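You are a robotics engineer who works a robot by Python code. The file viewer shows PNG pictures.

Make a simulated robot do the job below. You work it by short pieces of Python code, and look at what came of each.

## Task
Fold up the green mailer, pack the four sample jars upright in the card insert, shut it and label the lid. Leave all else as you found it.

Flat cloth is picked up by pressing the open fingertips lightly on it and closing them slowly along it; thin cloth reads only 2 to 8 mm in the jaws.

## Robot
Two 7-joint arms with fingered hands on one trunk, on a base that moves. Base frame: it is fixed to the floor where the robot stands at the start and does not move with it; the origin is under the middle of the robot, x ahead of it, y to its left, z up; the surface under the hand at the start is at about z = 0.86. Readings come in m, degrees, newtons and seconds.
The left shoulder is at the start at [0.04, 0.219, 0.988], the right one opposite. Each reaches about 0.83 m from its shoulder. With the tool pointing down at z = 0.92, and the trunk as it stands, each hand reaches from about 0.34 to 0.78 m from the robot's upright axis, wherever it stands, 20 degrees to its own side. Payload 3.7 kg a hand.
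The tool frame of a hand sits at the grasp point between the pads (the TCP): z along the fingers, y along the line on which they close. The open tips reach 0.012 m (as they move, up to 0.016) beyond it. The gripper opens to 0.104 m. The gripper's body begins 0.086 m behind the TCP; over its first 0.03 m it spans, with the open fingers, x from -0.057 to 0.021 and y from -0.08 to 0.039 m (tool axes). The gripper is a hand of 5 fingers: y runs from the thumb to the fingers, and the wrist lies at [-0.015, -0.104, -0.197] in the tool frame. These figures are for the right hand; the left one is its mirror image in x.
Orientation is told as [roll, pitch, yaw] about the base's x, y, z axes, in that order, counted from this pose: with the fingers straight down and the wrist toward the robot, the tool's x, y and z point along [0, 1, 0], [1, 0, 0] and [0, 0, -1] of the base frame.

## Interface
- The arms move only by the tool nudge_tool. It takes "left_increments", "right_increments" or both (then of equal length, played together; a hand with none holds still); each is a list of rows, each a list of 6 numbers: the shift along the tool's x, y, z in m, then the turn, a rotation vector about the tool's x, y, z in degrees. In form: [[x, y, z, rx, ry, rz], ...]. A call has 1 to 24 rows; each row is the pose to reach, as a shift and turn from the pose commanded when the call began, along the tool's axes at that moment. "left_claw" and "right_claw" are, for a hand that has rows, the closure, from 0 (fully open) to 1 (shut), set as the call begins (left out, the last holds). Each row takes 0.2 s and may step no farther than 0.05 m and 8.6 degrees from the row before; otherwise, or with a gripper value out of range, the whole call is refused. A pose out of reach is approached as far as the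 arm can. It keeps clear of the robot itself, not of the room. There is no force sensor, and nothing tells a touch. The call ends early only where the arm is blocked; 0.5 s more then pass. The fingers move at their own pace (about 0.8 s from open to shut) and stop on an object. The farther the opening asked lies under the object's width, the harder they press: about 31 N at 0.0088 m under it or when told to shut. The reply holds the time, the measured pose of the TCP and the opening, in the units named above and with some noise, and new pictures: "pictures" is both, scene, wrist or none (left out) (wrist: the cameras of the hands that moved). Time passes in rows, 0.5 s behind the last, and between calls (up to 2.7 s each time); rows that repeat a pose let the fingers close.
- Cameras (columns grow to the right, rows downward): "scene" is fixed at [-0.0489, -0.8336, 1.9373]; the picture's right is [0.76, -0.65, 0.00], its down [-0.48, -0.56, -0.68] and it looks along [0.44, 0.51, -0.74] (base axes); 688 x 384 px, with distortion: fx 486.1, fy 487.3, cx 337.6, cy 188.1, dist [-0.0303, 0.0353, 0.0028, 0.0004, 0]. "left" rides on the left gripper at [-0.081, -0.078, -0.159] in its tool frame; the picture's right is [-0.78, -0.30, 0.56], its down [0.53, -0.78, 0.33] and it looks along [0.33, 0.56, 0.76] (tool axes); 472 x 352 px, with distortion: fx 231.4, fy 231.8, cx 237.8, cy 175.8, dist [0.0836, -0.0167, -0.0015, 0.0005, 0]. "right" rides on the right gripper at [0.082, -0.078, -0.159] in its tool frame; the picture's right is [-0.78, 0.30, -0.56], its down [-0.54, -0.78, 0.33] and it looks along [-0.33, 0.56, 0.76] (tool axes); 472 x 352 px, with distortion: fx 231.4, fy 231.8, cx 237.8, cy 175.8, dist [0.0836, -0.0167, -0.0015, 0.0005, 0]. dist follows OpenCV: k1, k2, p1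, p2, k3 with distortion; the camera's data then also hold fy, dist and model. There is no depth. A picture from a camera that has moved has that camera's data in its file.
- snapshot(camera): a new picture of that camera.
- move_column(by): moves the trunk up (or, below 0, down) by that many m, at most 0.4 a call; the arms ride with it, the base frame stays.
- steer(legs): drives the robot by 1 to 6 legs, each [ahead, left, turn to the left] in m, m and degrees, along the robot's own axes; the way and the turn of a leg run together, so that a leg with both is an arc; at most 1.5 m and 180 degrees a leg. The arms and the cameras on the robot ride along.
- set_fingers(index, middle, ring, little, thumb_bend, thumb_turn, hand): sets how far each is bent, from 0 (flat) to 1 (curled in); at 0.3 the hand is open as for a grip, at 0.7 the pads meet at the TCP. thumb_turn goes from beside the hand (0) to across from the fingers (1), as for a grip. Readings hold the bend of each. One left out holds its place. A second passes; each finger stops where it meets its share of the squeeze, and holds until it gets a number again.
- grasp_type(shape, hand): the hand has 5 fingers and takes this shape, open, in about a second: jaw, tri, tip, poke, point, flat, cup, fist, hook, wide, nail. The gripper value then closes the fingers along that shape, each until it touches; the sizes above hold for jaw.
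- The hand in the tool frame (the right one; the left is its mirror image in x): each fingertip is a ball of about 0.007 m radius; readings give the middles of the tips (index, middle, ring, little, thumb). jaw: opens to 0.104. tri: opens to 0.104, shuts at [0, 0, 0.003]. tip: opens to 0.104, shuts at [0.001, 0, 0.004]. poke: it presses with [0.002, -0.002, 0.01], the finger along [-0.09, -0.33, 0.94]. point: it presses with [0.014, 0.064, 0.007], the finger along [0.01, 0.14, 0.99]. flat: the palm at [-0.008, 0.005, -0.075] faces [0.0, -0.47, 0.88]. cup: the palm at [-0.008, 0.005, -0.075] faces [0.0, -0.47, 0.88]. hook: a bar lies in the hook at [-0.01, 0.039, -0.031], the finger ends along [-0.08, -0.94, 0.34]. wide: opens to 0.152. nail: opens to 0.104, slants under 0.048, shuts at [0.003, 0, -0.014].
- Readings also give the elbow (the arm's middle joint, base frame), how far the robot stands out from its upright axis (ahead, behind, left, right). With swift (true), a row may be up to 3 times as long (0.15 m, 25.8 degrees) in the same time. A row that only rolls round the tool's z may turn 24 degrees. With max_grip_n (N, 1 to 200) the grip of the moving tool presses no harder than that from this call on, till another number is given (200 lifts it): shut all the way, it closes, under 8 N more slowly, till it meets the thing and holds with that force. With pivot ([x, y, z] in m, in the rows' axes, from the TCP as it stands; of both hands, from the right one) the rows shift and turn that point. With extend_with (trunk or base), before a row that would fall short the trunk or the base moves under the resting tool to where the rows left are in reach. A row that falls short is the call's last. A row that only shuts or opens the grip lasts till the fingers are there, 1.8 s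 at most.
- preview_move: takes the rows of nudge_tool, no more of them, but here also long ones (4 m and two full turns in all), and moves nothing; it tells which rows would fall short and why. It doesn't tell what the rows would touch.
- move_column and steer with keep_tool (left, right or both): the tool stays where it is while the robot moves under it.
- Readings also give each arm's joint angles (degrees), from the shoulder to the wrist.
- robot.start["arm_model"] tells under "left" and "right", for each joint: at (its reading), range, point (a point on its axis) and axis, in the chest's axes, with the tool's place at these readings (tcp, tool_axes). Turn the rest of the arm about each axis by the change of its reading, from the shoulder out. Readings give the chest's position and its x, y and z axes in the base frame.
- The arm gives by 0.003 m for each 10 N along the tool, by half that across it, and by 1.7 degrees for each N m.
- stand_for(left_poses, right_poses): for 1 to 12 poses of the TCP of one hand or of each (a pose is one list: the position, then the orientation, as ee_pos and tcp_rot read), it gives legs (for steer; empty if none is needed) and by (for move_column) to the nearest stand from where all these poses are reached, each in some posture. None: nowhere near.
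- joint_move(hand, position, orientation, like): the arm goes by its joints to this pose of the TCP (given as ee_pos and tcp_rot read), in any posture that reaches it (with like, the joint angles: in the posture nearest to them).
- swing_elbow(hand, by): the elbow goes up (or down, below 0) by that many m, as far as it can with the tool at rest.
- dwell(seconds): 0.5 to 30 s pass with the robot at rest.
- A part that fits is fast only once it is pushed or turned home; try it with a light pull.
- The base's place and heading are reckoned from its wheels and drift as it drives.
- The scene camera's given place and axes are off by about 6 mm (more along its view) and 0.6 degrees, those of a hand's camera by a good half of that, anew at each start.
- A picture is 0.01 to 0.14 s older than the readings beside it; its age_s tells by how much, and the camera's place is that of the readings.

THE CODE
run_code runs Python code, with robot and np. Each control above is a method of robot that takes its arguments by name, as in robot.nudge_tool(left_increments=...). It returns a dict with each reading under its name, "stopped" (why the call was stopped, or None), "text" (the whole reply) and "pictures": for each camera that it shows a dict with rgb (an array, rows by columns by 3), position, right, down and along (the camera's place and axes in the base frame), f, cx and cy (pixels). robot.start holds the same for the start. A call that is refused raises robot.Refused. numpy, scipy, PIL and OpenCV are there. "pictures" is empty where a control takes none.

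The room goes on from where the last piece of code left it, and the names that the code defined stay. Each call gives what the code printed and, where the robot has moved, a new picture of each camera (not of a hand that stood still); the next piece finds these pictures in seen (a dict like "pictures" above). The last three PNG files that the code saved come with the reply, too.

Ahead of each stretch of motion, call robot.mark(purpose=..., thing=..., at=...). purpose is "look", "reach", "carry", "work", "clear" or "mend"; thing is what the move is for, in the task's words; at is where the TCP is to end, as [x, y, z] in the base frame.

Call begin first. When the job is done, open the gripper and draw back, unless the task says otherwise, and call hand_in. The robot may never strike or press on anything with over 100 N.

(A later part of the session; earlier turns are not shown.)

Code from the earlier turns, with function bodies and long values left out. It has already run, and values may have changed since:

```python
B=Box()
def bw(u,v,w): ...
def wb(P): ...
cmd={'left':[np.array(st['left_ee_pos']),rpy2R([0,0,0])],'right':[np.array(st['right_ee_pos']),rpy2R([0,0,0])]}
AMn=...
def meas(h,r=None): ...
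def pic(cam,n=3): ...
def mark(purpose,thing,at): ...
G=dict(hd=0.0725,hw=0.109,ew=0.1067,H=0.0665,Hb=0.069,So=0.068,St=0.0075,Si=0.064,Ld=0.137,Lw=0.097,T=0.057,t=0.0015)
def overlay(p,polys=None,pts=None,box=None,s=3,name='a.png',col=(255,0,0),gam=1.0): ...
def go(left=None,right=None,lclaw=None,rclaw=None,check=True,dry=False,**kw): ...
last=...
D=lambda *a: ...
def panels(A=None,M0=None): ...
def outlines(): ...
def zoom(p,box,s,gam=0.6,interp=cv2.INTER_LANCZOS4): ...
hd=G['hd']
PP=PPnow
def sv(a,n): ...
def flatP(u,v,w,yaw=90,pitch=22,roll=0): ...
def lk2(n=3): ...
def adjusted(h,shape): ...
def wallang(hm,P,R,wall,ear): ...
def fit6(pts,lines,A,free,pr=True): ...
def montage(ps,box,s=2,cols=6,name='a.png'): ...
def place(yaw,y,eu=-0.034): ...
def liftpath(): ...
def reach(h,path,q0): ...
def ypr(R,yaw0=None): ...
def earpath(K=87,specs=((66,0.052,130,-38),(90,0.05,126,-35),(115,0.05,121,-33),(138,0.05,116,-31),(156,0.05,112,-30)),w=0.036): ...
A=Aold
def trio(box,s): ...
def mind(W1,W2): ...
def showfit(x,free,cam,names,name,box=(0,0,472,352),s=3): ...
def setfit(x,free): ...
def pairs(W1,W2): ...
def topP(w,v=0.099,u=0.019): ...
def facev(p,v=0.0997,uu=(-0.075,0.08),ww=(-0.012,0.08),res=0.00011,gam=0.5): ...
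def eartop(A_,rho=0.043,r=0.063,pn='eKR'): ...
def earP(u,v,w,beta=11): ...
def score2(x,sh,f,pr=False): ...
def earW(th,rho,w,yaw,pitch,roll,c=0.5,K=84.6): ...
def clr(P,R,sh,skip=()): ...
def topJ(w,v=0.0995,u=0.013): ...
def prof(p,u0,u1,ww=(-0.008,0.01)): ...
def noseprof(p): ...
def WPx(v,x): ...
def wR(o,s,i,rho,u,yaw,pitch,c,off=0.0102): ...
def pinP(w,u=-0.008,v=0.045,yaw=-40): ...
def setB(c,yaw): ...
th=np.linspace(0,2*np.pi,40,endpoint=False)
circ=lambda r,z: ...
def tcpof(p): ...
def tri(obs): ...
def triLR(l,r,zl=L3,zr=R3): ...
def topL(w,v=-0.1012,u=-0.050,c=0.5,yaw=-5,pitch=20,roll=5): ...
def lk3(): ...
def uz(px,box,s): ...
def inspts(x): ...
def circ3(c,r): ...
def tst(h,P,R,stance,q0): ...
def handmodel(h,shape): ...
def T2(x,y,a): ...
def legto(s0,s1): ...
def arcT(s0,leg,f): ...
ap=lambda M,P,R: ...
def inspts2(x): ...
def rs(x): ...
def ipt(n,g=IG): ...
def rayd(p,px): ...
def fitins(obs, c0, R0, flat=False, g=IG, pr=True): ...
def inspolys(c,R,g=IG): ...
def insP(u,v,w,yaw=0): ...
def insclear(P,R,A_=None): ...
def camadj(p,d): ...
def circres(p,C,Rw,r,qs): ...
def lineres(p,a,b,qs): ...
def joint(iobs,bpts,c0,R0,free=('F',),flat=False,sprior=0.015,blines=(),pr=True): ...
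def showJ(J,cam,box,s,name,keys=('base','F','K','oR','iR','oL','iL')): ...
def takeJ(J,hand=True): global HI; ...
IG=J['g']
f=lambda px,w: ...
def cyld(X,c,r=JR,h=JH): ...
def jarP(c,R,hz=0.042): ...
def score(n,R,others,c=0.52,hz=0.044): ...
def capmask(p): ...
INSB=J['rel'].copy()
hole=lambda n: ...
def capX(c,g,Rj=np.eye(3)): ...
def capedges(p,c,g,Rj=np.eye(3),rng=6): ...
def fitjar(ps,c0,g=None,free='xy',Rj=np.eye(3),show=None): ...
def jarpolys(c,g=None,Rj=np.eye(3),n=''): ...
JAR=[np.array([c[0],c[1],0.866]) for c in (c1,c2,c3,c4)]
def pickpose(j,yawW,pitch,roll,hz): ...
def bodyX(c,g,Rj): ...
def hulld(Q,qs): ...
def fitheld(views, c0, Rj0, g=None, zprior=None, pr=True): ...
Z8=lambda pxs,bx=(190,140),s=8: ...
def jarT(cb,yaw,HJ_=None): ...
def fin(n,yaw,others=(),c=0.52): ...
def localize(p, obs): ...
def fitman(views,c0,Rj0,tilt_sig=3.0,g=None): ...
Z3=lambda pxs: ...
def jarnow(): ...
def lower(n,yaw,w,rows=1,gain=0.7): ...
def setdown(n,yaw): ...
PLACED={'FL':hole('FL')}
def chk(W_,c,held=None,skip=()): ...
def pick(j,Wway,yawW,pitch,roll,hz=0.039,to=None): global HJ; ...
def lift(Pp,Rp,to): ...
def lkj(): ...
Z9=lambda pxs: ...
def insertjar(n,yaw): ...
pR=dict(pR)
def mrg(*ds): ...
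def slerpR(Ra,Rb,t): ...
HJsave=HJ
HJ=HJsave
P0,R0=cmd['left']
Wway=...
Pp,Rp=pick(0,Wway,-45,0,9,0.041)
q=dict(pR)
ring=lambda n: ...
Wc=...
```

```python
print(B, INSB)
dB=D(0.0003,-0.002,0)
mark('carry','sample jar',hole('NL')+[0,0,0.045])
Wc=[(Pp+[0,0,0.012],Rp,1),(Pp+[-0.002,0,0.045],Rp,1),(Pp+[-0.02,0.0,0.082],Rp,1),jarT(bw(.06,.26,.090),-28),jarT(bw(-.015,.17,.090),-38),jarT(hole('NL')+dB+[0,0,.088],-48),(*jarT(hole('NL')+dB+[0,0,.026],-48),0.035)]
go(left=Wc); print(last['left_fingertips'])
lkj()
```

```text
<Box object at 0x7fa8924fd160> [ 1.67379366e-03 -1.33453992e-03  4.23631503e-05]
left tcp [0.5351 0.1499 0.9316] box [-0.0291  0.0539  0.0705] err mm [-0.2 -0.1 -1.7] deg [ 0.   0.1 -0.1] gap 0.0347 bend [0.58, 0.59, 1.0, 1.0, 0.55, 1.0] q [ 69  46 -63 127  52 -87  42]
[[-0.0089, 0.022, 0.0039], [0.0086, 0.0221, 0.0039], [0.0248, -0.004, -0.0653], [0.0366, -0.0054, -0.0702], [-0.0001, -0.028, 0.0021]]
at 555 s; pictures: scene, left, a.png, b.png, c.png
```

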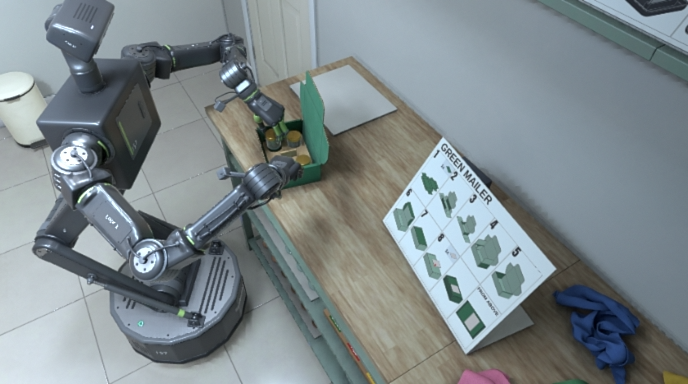

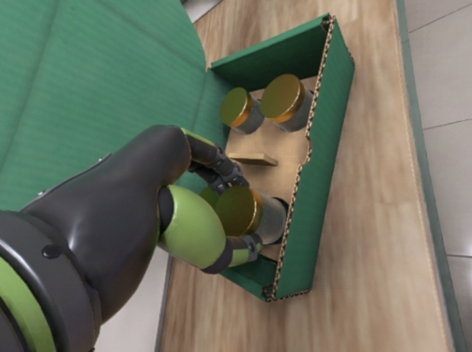

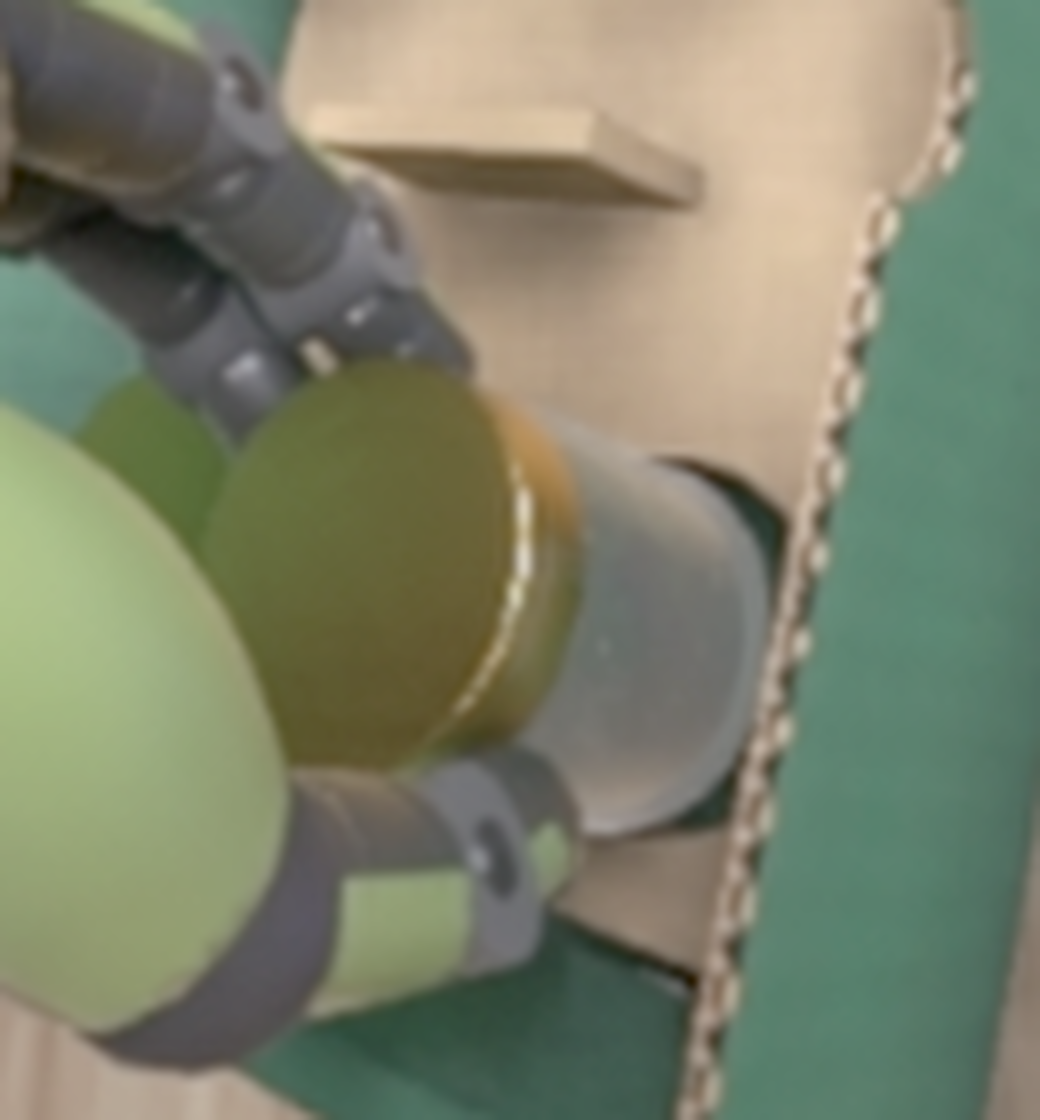

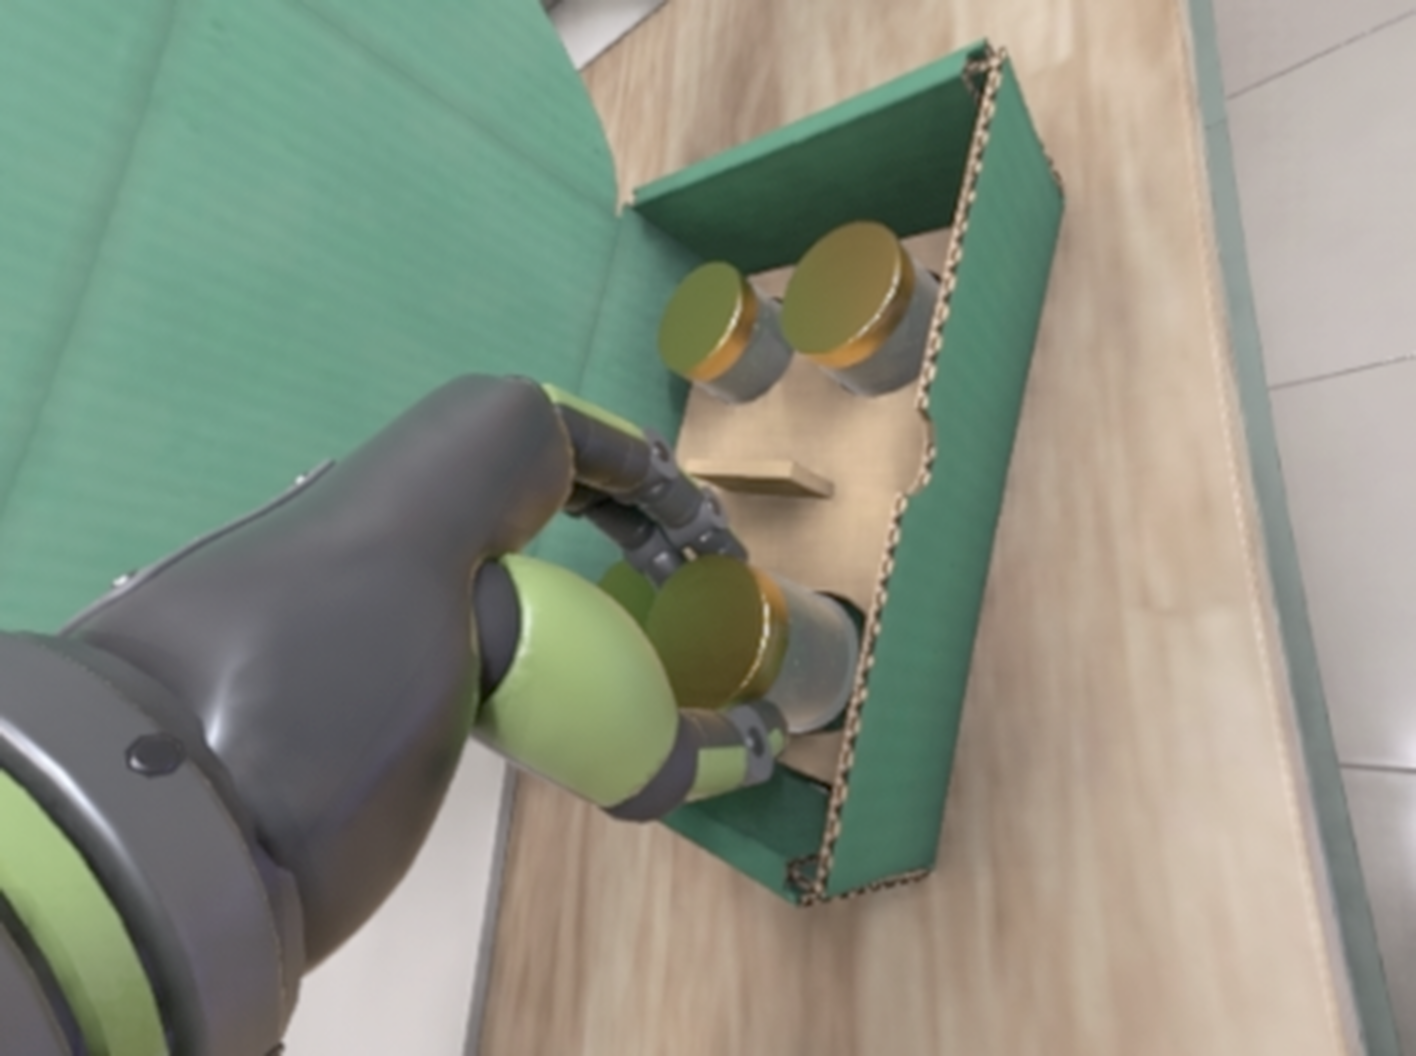

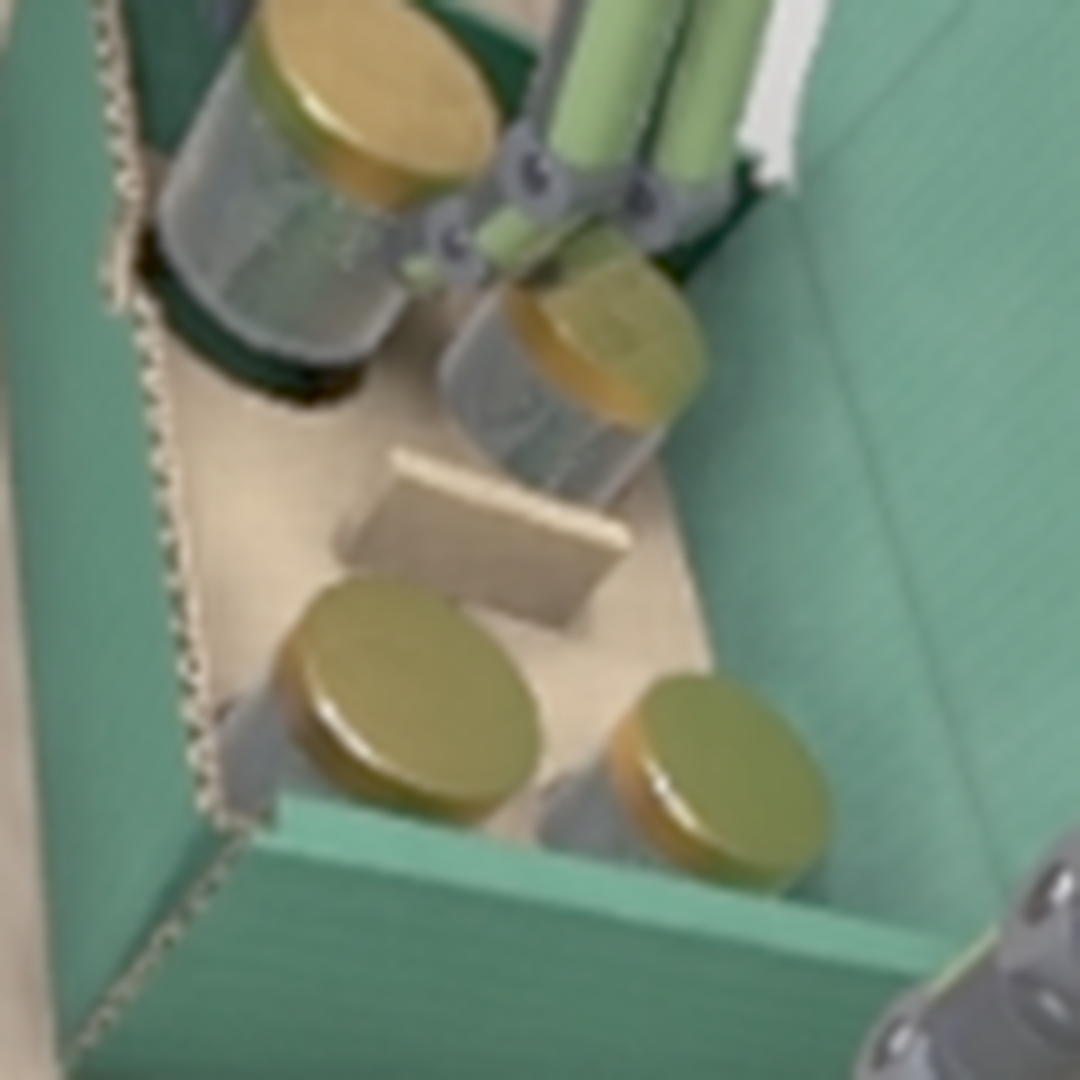

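```python
setB(B.c+dB,B.yaw)
for k in PLACED: PLACED[k]=hole(k)
z8=lambda L:[uz(p,(190,140),8) for p in L]; z9=lambda L:[uz(p,(140,60),9) for p in L]
pL=localize(PP['left'],[('NL',z8([(655,457),(690,457),(730,470),(765,495),(785,520),(725,828),(690,830)]))])
q=dict(pR); q['rgb']=PP['right']['rgb']
pR2=localize(q,[('NL',z9([(137,255),(150,295),(180,335),(220,372),(265,397),(310,407),(345,400),(363,378)]))])
Pm,Rm=meas('left')
vs=[(pL,z8([(385,359),(430,365),(470,383),(520,405),(555,440),(577,490),(583,560),(570,640),(545,700),(520,735),(330,372),(270,415),(230,475),(207,540)]),z8([(560,410),(620,443),(690,475),(735,505),(760,560),(768,620),(755,700),(725,770),(680,812),(620,835)])),
    (pR2,z9([(258,15),(248,55),(265,105),(300,150),(345,190),(390,212),(485,165),(499,130),(485,85),(450,40),(405,2)]),z9([(235,60),(200,125),(168,185),(160,225),(178,270),(215,315),(265,350),(320,367),(365,352),(400,305)]))]
cj,Rj=fitman(vs,Pm+Rm@HJ[0],Rm@HJ[1])
print('hole',wb(hole('NL')),'kin',wb(Pm+Rm@HJ[0]))
overlay(pL,mrg(jarpolys(cj,Rj=Rj),{'h':ring('NL')}),box=(190,140,320,280),s=8,name='a.png',gam=0.6)
overlay(pR2,mrg(jarpolys(cj,Rj=Rj),{'h':ring('NL')}),box=(140,40,260,160),s=9,name='b.png',gam=0.6)
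```

```text
cam [-0.7 -1.3 -0.9] [-0.06  0.08 -0.05] rms 0.41
cam [-0.1 -0.3 -0.3] [-0.06  0.01 -0.  ] rms 0.14
bottom [-0.0311  0.058   0.0255] axis [-1.4 -2.9] [-0.2 -0.2 -0.4  0.1  0.5  0.4 -0.  -0.1  0.1  0.1  0.1  0.4  0.2  0.1
  0.9  0.  -0.2  0.6 -0.1 -0.8 -1.1 -0.   0.4  0.8 -0.1 -0.4 -0.3 -0.2
  0.1  0.1 -0.8  0.   0.1 -0.  -0.  -0.1  0.   0.1  0.3  0.1  0.2  0.4
  0.5 -0.1 -0.2]
hole [-0.03051761  0.05710524  0.        ] kin [-0.03078102  0.05696921  0.02430348]
at 555 s; pictures: a.png, b.png
```

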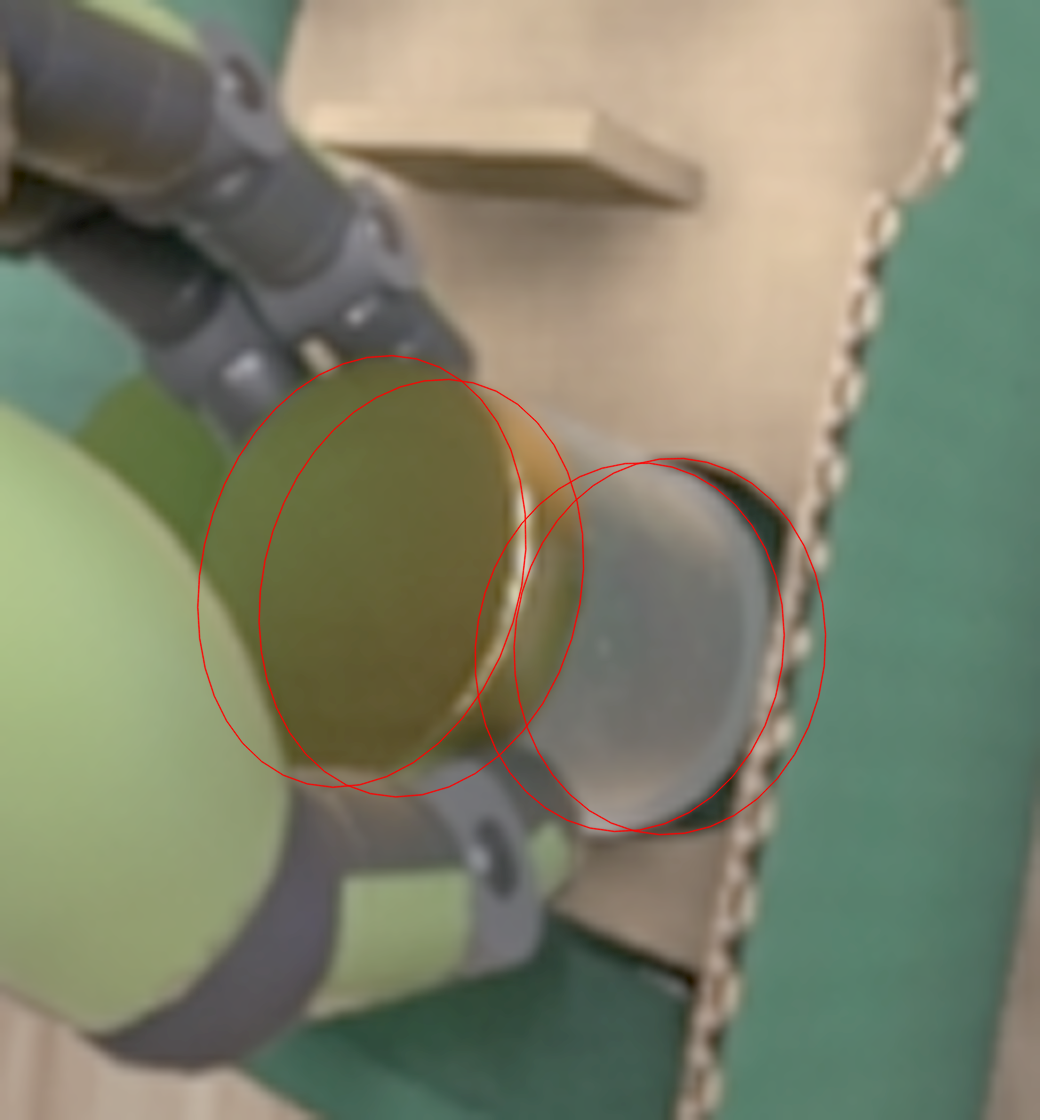

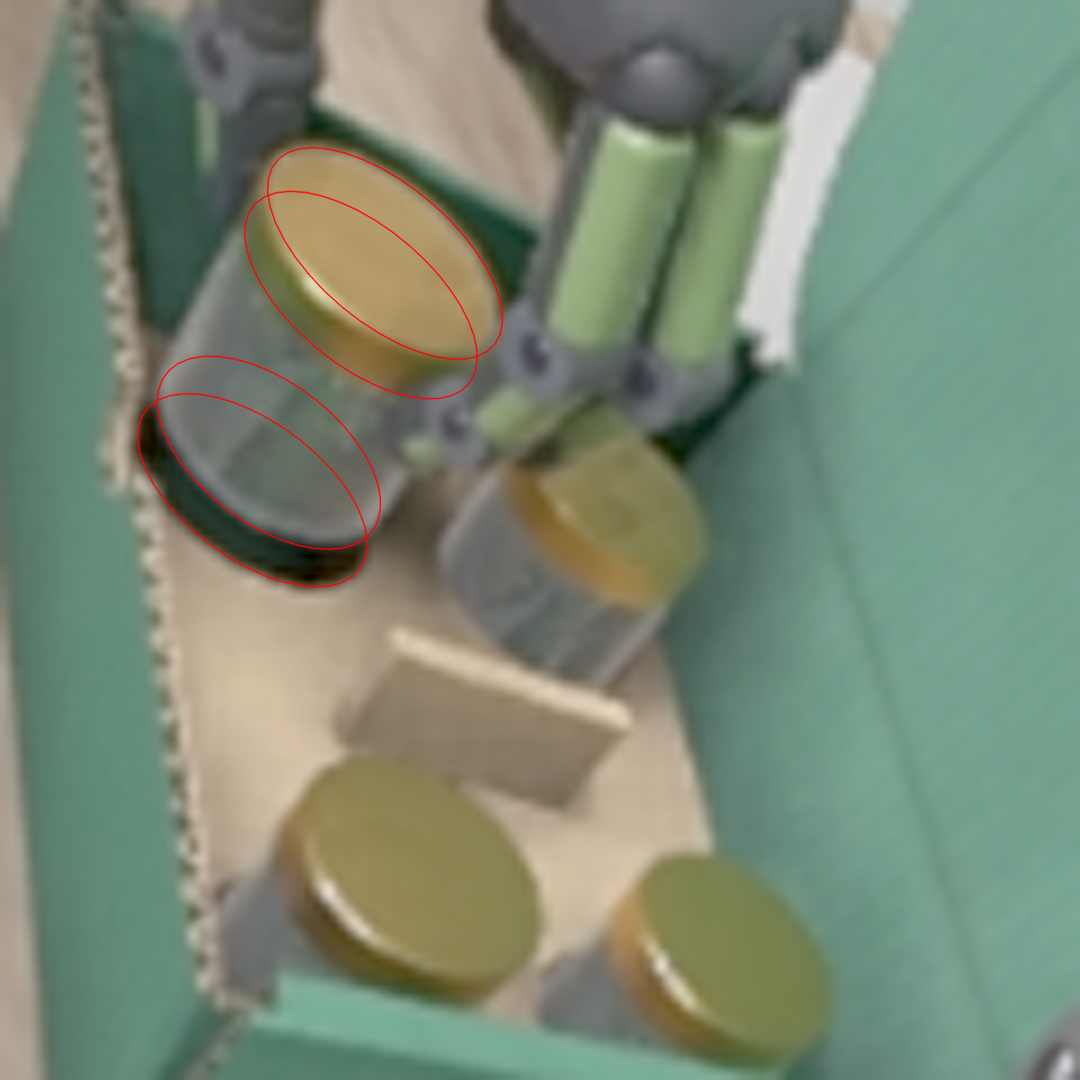

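```python
Pm,Rm=meas('left'); HJ=(Rm.T@(cj-Pm),Rm.T@Rj)
print(fin('NL',-48,('FL','NR','FR'),0.52))
lower('NL',-48,0.0215,1)
ok=insertjar('NL',-48); print(ok)
Pm,Rm=meas('left'); PP['right']=pic('right',6); q=dict(pR2); q['rgb']=PP['right']['rgb']
overlay(q,mrg(jarpolys(Pm+Rm@HJ[0],Rj=Rm@HJ[1]),{'h':ring('NL')}),box=(140,40,260,160),s=9,name='b.png',gam=0.6)
```

```text
[(6.6, 'FL'), (7.8, 'iL')]
left tcp [0.5375 0.1518 0.9239] box [-0.0279  0.0586  0.0628] err mm [-0.3  1.3 -3.7] deg [ 0.1 -0.5 -0.1] gap 0.0347 bend [0.58, 0.59, 1.0, 1.0, 0.55, 1.0] q [ 67  48 -62 127  52 -83  42]
  jar vs hole mm [ 0.2  1.5 17.8]
left tcp [0.5369 0.1507 0.9153] box [-0.028   0.0574  0.0542] err mm [-0.2  1.5 -2.6] deg [ 0.1 -0.5 -0.1] gap 0.0347 bend [0.58, 0.59, 1.0, 1.0, 0.55, 1.0] q [ 66  48 -63 127  51 -82  42]
  jar vs hole mm [0.1 0.2 9.2]
True
at 557 s; pictures: scene, left, b.png
```

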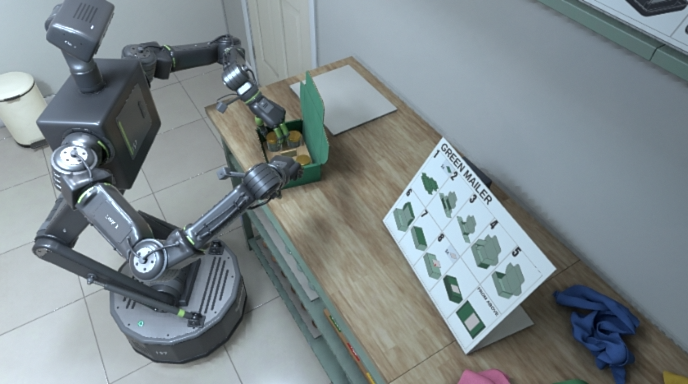

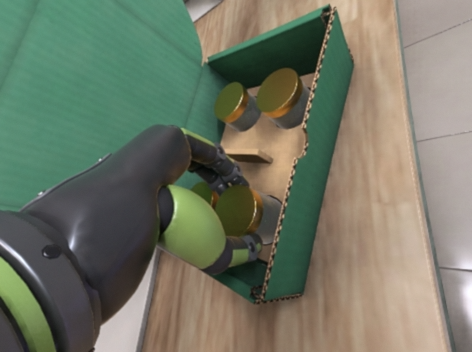

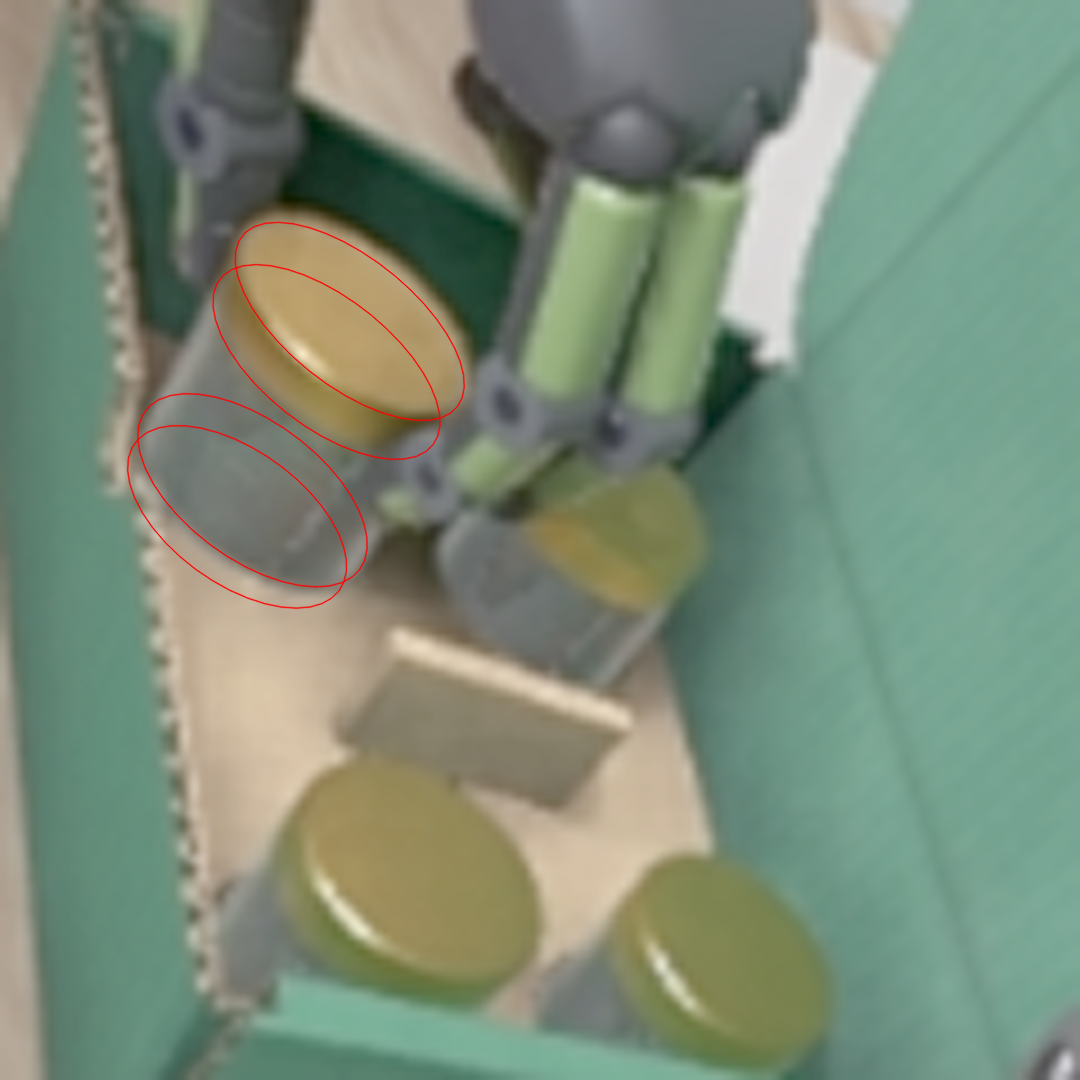

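```python
setdown('NL',-48)
PLACED['NL']=hole('NL')
PP['right']=pic('right',6); q=dict(pR2); q['rgb']=PP['right']['rgb']
overlay(q,mrg(jarpolys(hole('NL')),{'h':ring('NL')}),box=(140,40,260,160),s=9,name='b.png',gam=0.6)
sv(zoom(PP['right'],(0,0,472,352),3,0.7),'c.png')
print(A)
```

```text
left tcp [0.538 0.151 0.906] box [-0.0272  0.0581  0.0449] err mm [ 0.7  2.2 -2.2] deg [ 0.1 -0.4  0. ] gap 0.0347 bend [0.58, 0.59, 1.0, 1.0, 0.55, 1.0] q [ 65  48 -63 127  50 -81  42]
  jar vs hole mm [ 0.9  0.9 -0.1]
left tcp [0.538  0.1509 0.906 ] box [-0.0271  0.058   0.0449] err mm [ 0.7  2.1 -2.2] deg [ 0.1 -0.4 -0.1] gap 0.0481 bend [0.52, 0.51, 0.97, 0.97, 0.51, 1.0] q [ 65  48 -63 127  50 -81  42]
[[-0.0086, 0.0314, 0.0042], [0.0091, 0.0311, 0.0039], [0.0249, -0.0062, -0.0593], [0.0367, -0.009, -0.0627], [0.0008, -0.0319, 0.0026]]
{'F': 84.3, 'K': 83.1, 'eFL': 89, 'eFR': 89, 'eKL': 89, 'eKR': 89, 'oL': 90, 'sL': 90, 'iL': 90, 'oR': 90, 'sR': 88, 'iR': 92, 'lid': 1.3, 'fL': -12, 'fR': 0, 'tuck': 0}
at 559 s; pictures: scene, left, b.png, c.png
```

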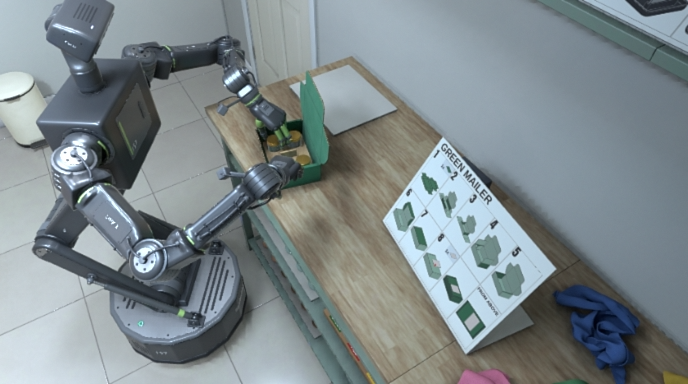

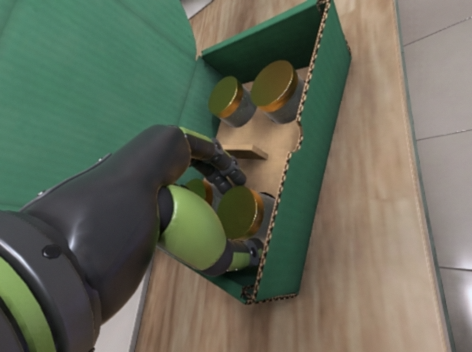

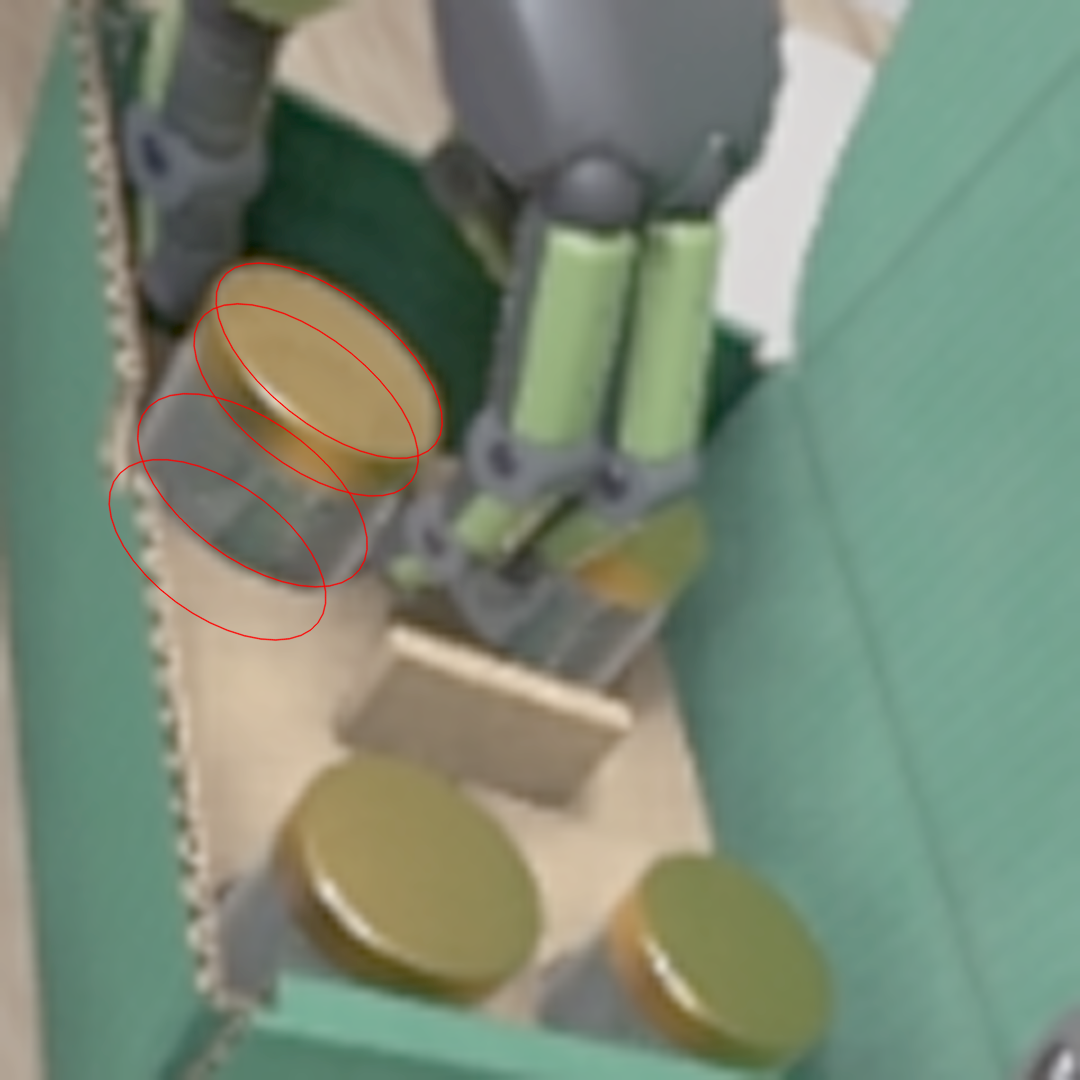

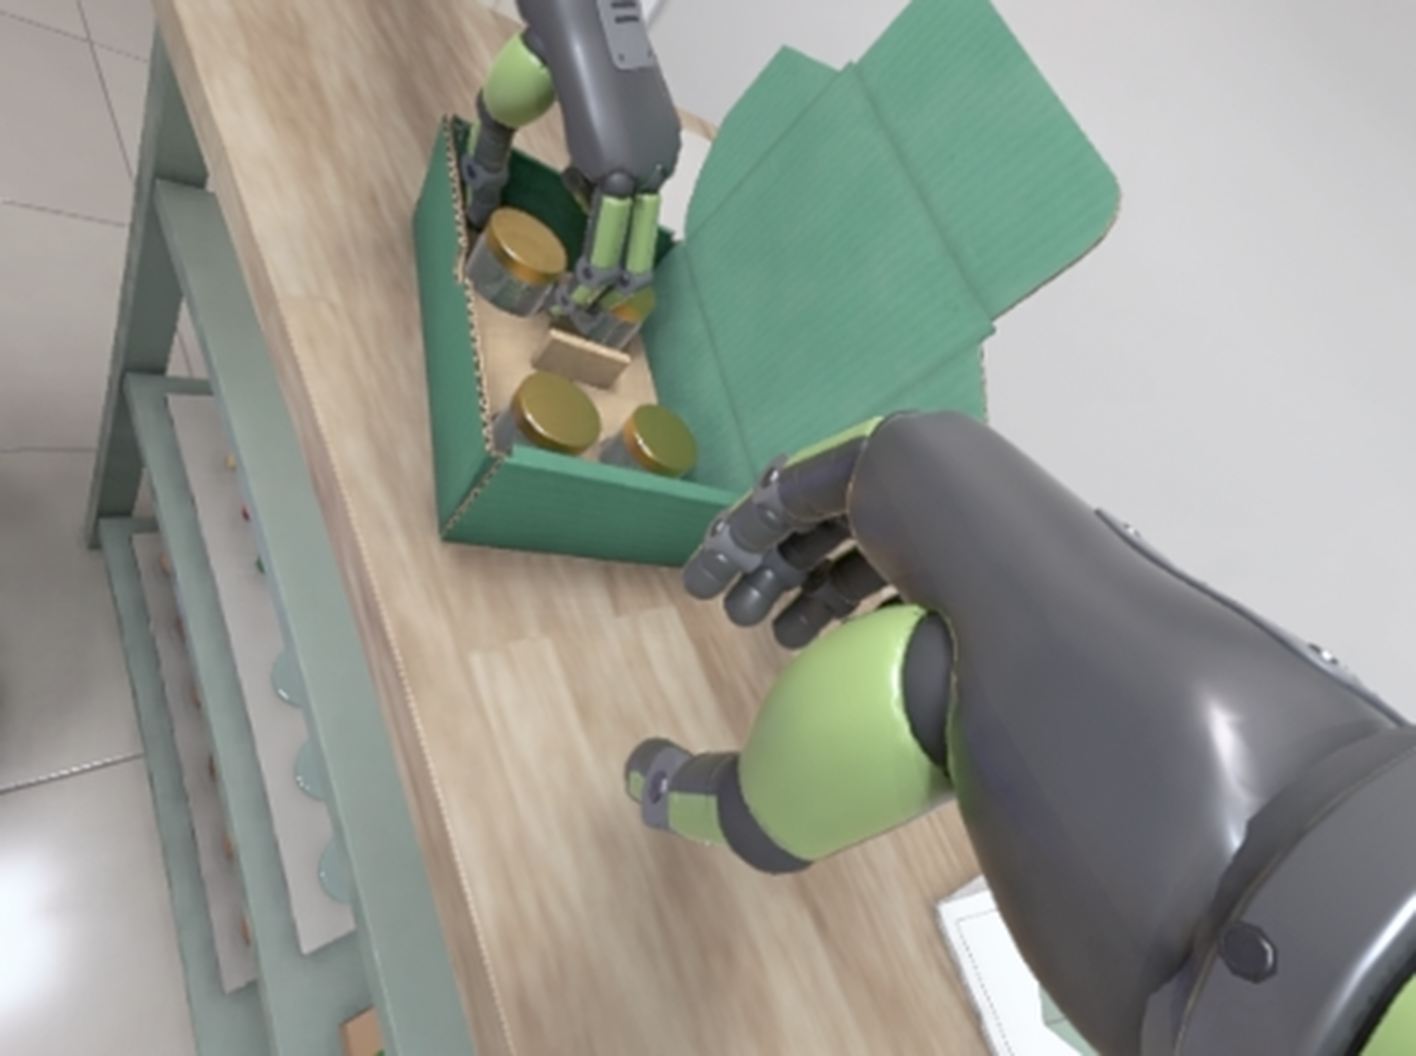

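```python
ol=outlines(); print(np.round(np.array(ol['fL'])-[hd+G['Hb'],0],4)); print(np.round(np.array(ol['tuck'])-[hd+G['Hb']+G['Ld'],0],4))
np.set_printoptions(suppress=True,linewidth=200)
for shp in ('flat',0.0,1.0):
    hm=handmodel('left',shp); print(shp)
    for k,v in hm.items(): print(' ',k,len(v),np.round(v[[0,len(v)//3,2*len(v)//3,-1]]*1000).astype(int).tolist())
PP['left']=pic('left',6); PP['right']=pic('right',6); PP['scene']=pic('scene',6)
pn={k:v for k,v in panels(A).items() if k in('lid','fL','fR','tuck','K','F','sL','sR')}
overlay(PP['right'],pn,box=(120,0,400,200),s=5,name='a.png',gam=0.8)
overlay(PP['left'],pn,s=3,name='b.png',gam=0.8)
overlay(PP['scene'],pn,box=(240,55,360,200),s=8,name='c.png',gam=0.7)
print(AMn['left']['rng'])
```

```text
[[0.002  0.0965]
 [0.008  0.113 ]
 [0.022  0.131 ]
 [0.04   0.146 ]
 [0.059  0.156 ]
 [0.1125 0.156 ]
 [0.1325 0.0965]]
[[ 0.    -0.093]
 [ 0.     0.093]
 [ 0.042  0.091]
 [ 0.053  0.085]
 [ 0.06   0.074]
 [ 0.06  -0.074]
 [ 0.053 -0.085]
 [ 0.042 -0.091]]
flat
  thumb 16 [[-5, -25, -93, 16], [-20, -8, -79, 16], [-34, 22, -62, 10], [-42, 61, -45, 8]]
  index 8 [[-7, 33, -68, 10], [-8, 50, -58, 10], [-11, 78, -39, 8], [-13, 99, -22, 7]]
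  middle 8 [[11, 34, -71, 10], [11, 54, -59, 10], [11, 85, -37, 8], [11, 108, -18, 7]]
  ring 8 [[29, 33, -73, 10], [30, 51, -61, 10], [32, 79, -40, 8], [33, 100, -22, 7]]
  little 8 [[46, 30, -78, 10], [48, 43, -68, 10], [52, 63, -51, 8], [55, 78, -35, 7]]
  palm 22 [[-7, 29, -76, 16], [10, -5, -97, 16], [26, -39, -117, 16], [30, -55, -115, 18]]
  wrist 2 [[15, -65, -145, 36], [15, -65, -145, 36], [15, -104, -197, 50], [15, -104, -197, 50]]
  cam 1 [[-86, -85, -168, 22], [-86, -85, -168, 22], [-86, -85, -168, 22], [-86, -85, -168, 22]]
0.0
  thumb 16 [[-4, -22, -95, 16], [-3, -35, -64, 16], [0, -52, -30, 10], [0, -60, 4, 7]]
  index 12 [[-7, 33, -68, 10], [-6, 52, -34, 9], [-6, 58, -11, 8], [-6, 59, 5, 7]]
  middle 12 [[11, 34, -71, 10], [11, 52, -34, 9], [11, 58, -10, 8], [11, 59, 6, 7]]
  ring 12 [[29, 33, -73, 10], [28, 52, -36, 9], [28, 58, -14, 8], [28, 59, 2, 7]]
  little 12 [[46, 30, -78, 10], [43, 52, -44, 9], [43, 58, -28, 8], [43, 59, -12, 7]]
  palm 22 [[-7, 29, -76, 16], [10, -5, -97, 16], [26, -39, -117, 16], [30, -55, -115, 18]]
  wrist 2 [[15, -65, -145, 36], [15, -65, -145, 36], [15, -104, -197, 50], [15, -104, -197, 50]]
  cam 1 [[-86, -85, -168, 22], [-86, -85, -168, 22], [-86, -85, -168, 22], [-86, -85, -168, 22]]
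1.0
  thumb 16 [[-4, -22, -95, 16], [-3, -24, -62, 16], [0, -20, -28, 10], [0, -7, 6, 7]]
  index 12 [[-7, 33, -68, 10], [-6, 31, -29, 9], [-6, 16, -8, 8], [-6, 6, 7, 7]]
  middle 12 [[11, 34, -71, 10], [11, 31, -29, 9], [11, 16, -8, 8], [11, 6, 8, 7]]
  ring 12 [[29, 33, -73, 10], [28, 31, -31, 9], [28, 16, -11, 8], [28, 6, 4, 7]]
  little 12 [[46, 30, -78, 10], [43, 31, -39, 9], [43, 16, -25, 8], [43, 6, -10, 7]]
  palm 22 [[-7, 29, -76, 16], [10, -5, -97, 16], [26, -39, -117, 16], [30, -55, -115, 18]]
  wrist 2 [[15, -65, -145, 36], [15, -65, -145, 36], [15, -104, -197, 50], [15, -104, -197, 50]]
  cam 1 [[-86, -85, -168, 22], [-86, -85, -168, 22], [-86, -85, -168, 22], [-86, -85, -168, 22]]
[[ -66.  170.]
 [ -23.  147.]
 [-147.  147.]
 [   2.  144.]
 [-164.  164.]
 [-115.  115.]
 [-172.  172.]]
at 559 s; pictures: a.png, b.png, c.png
```

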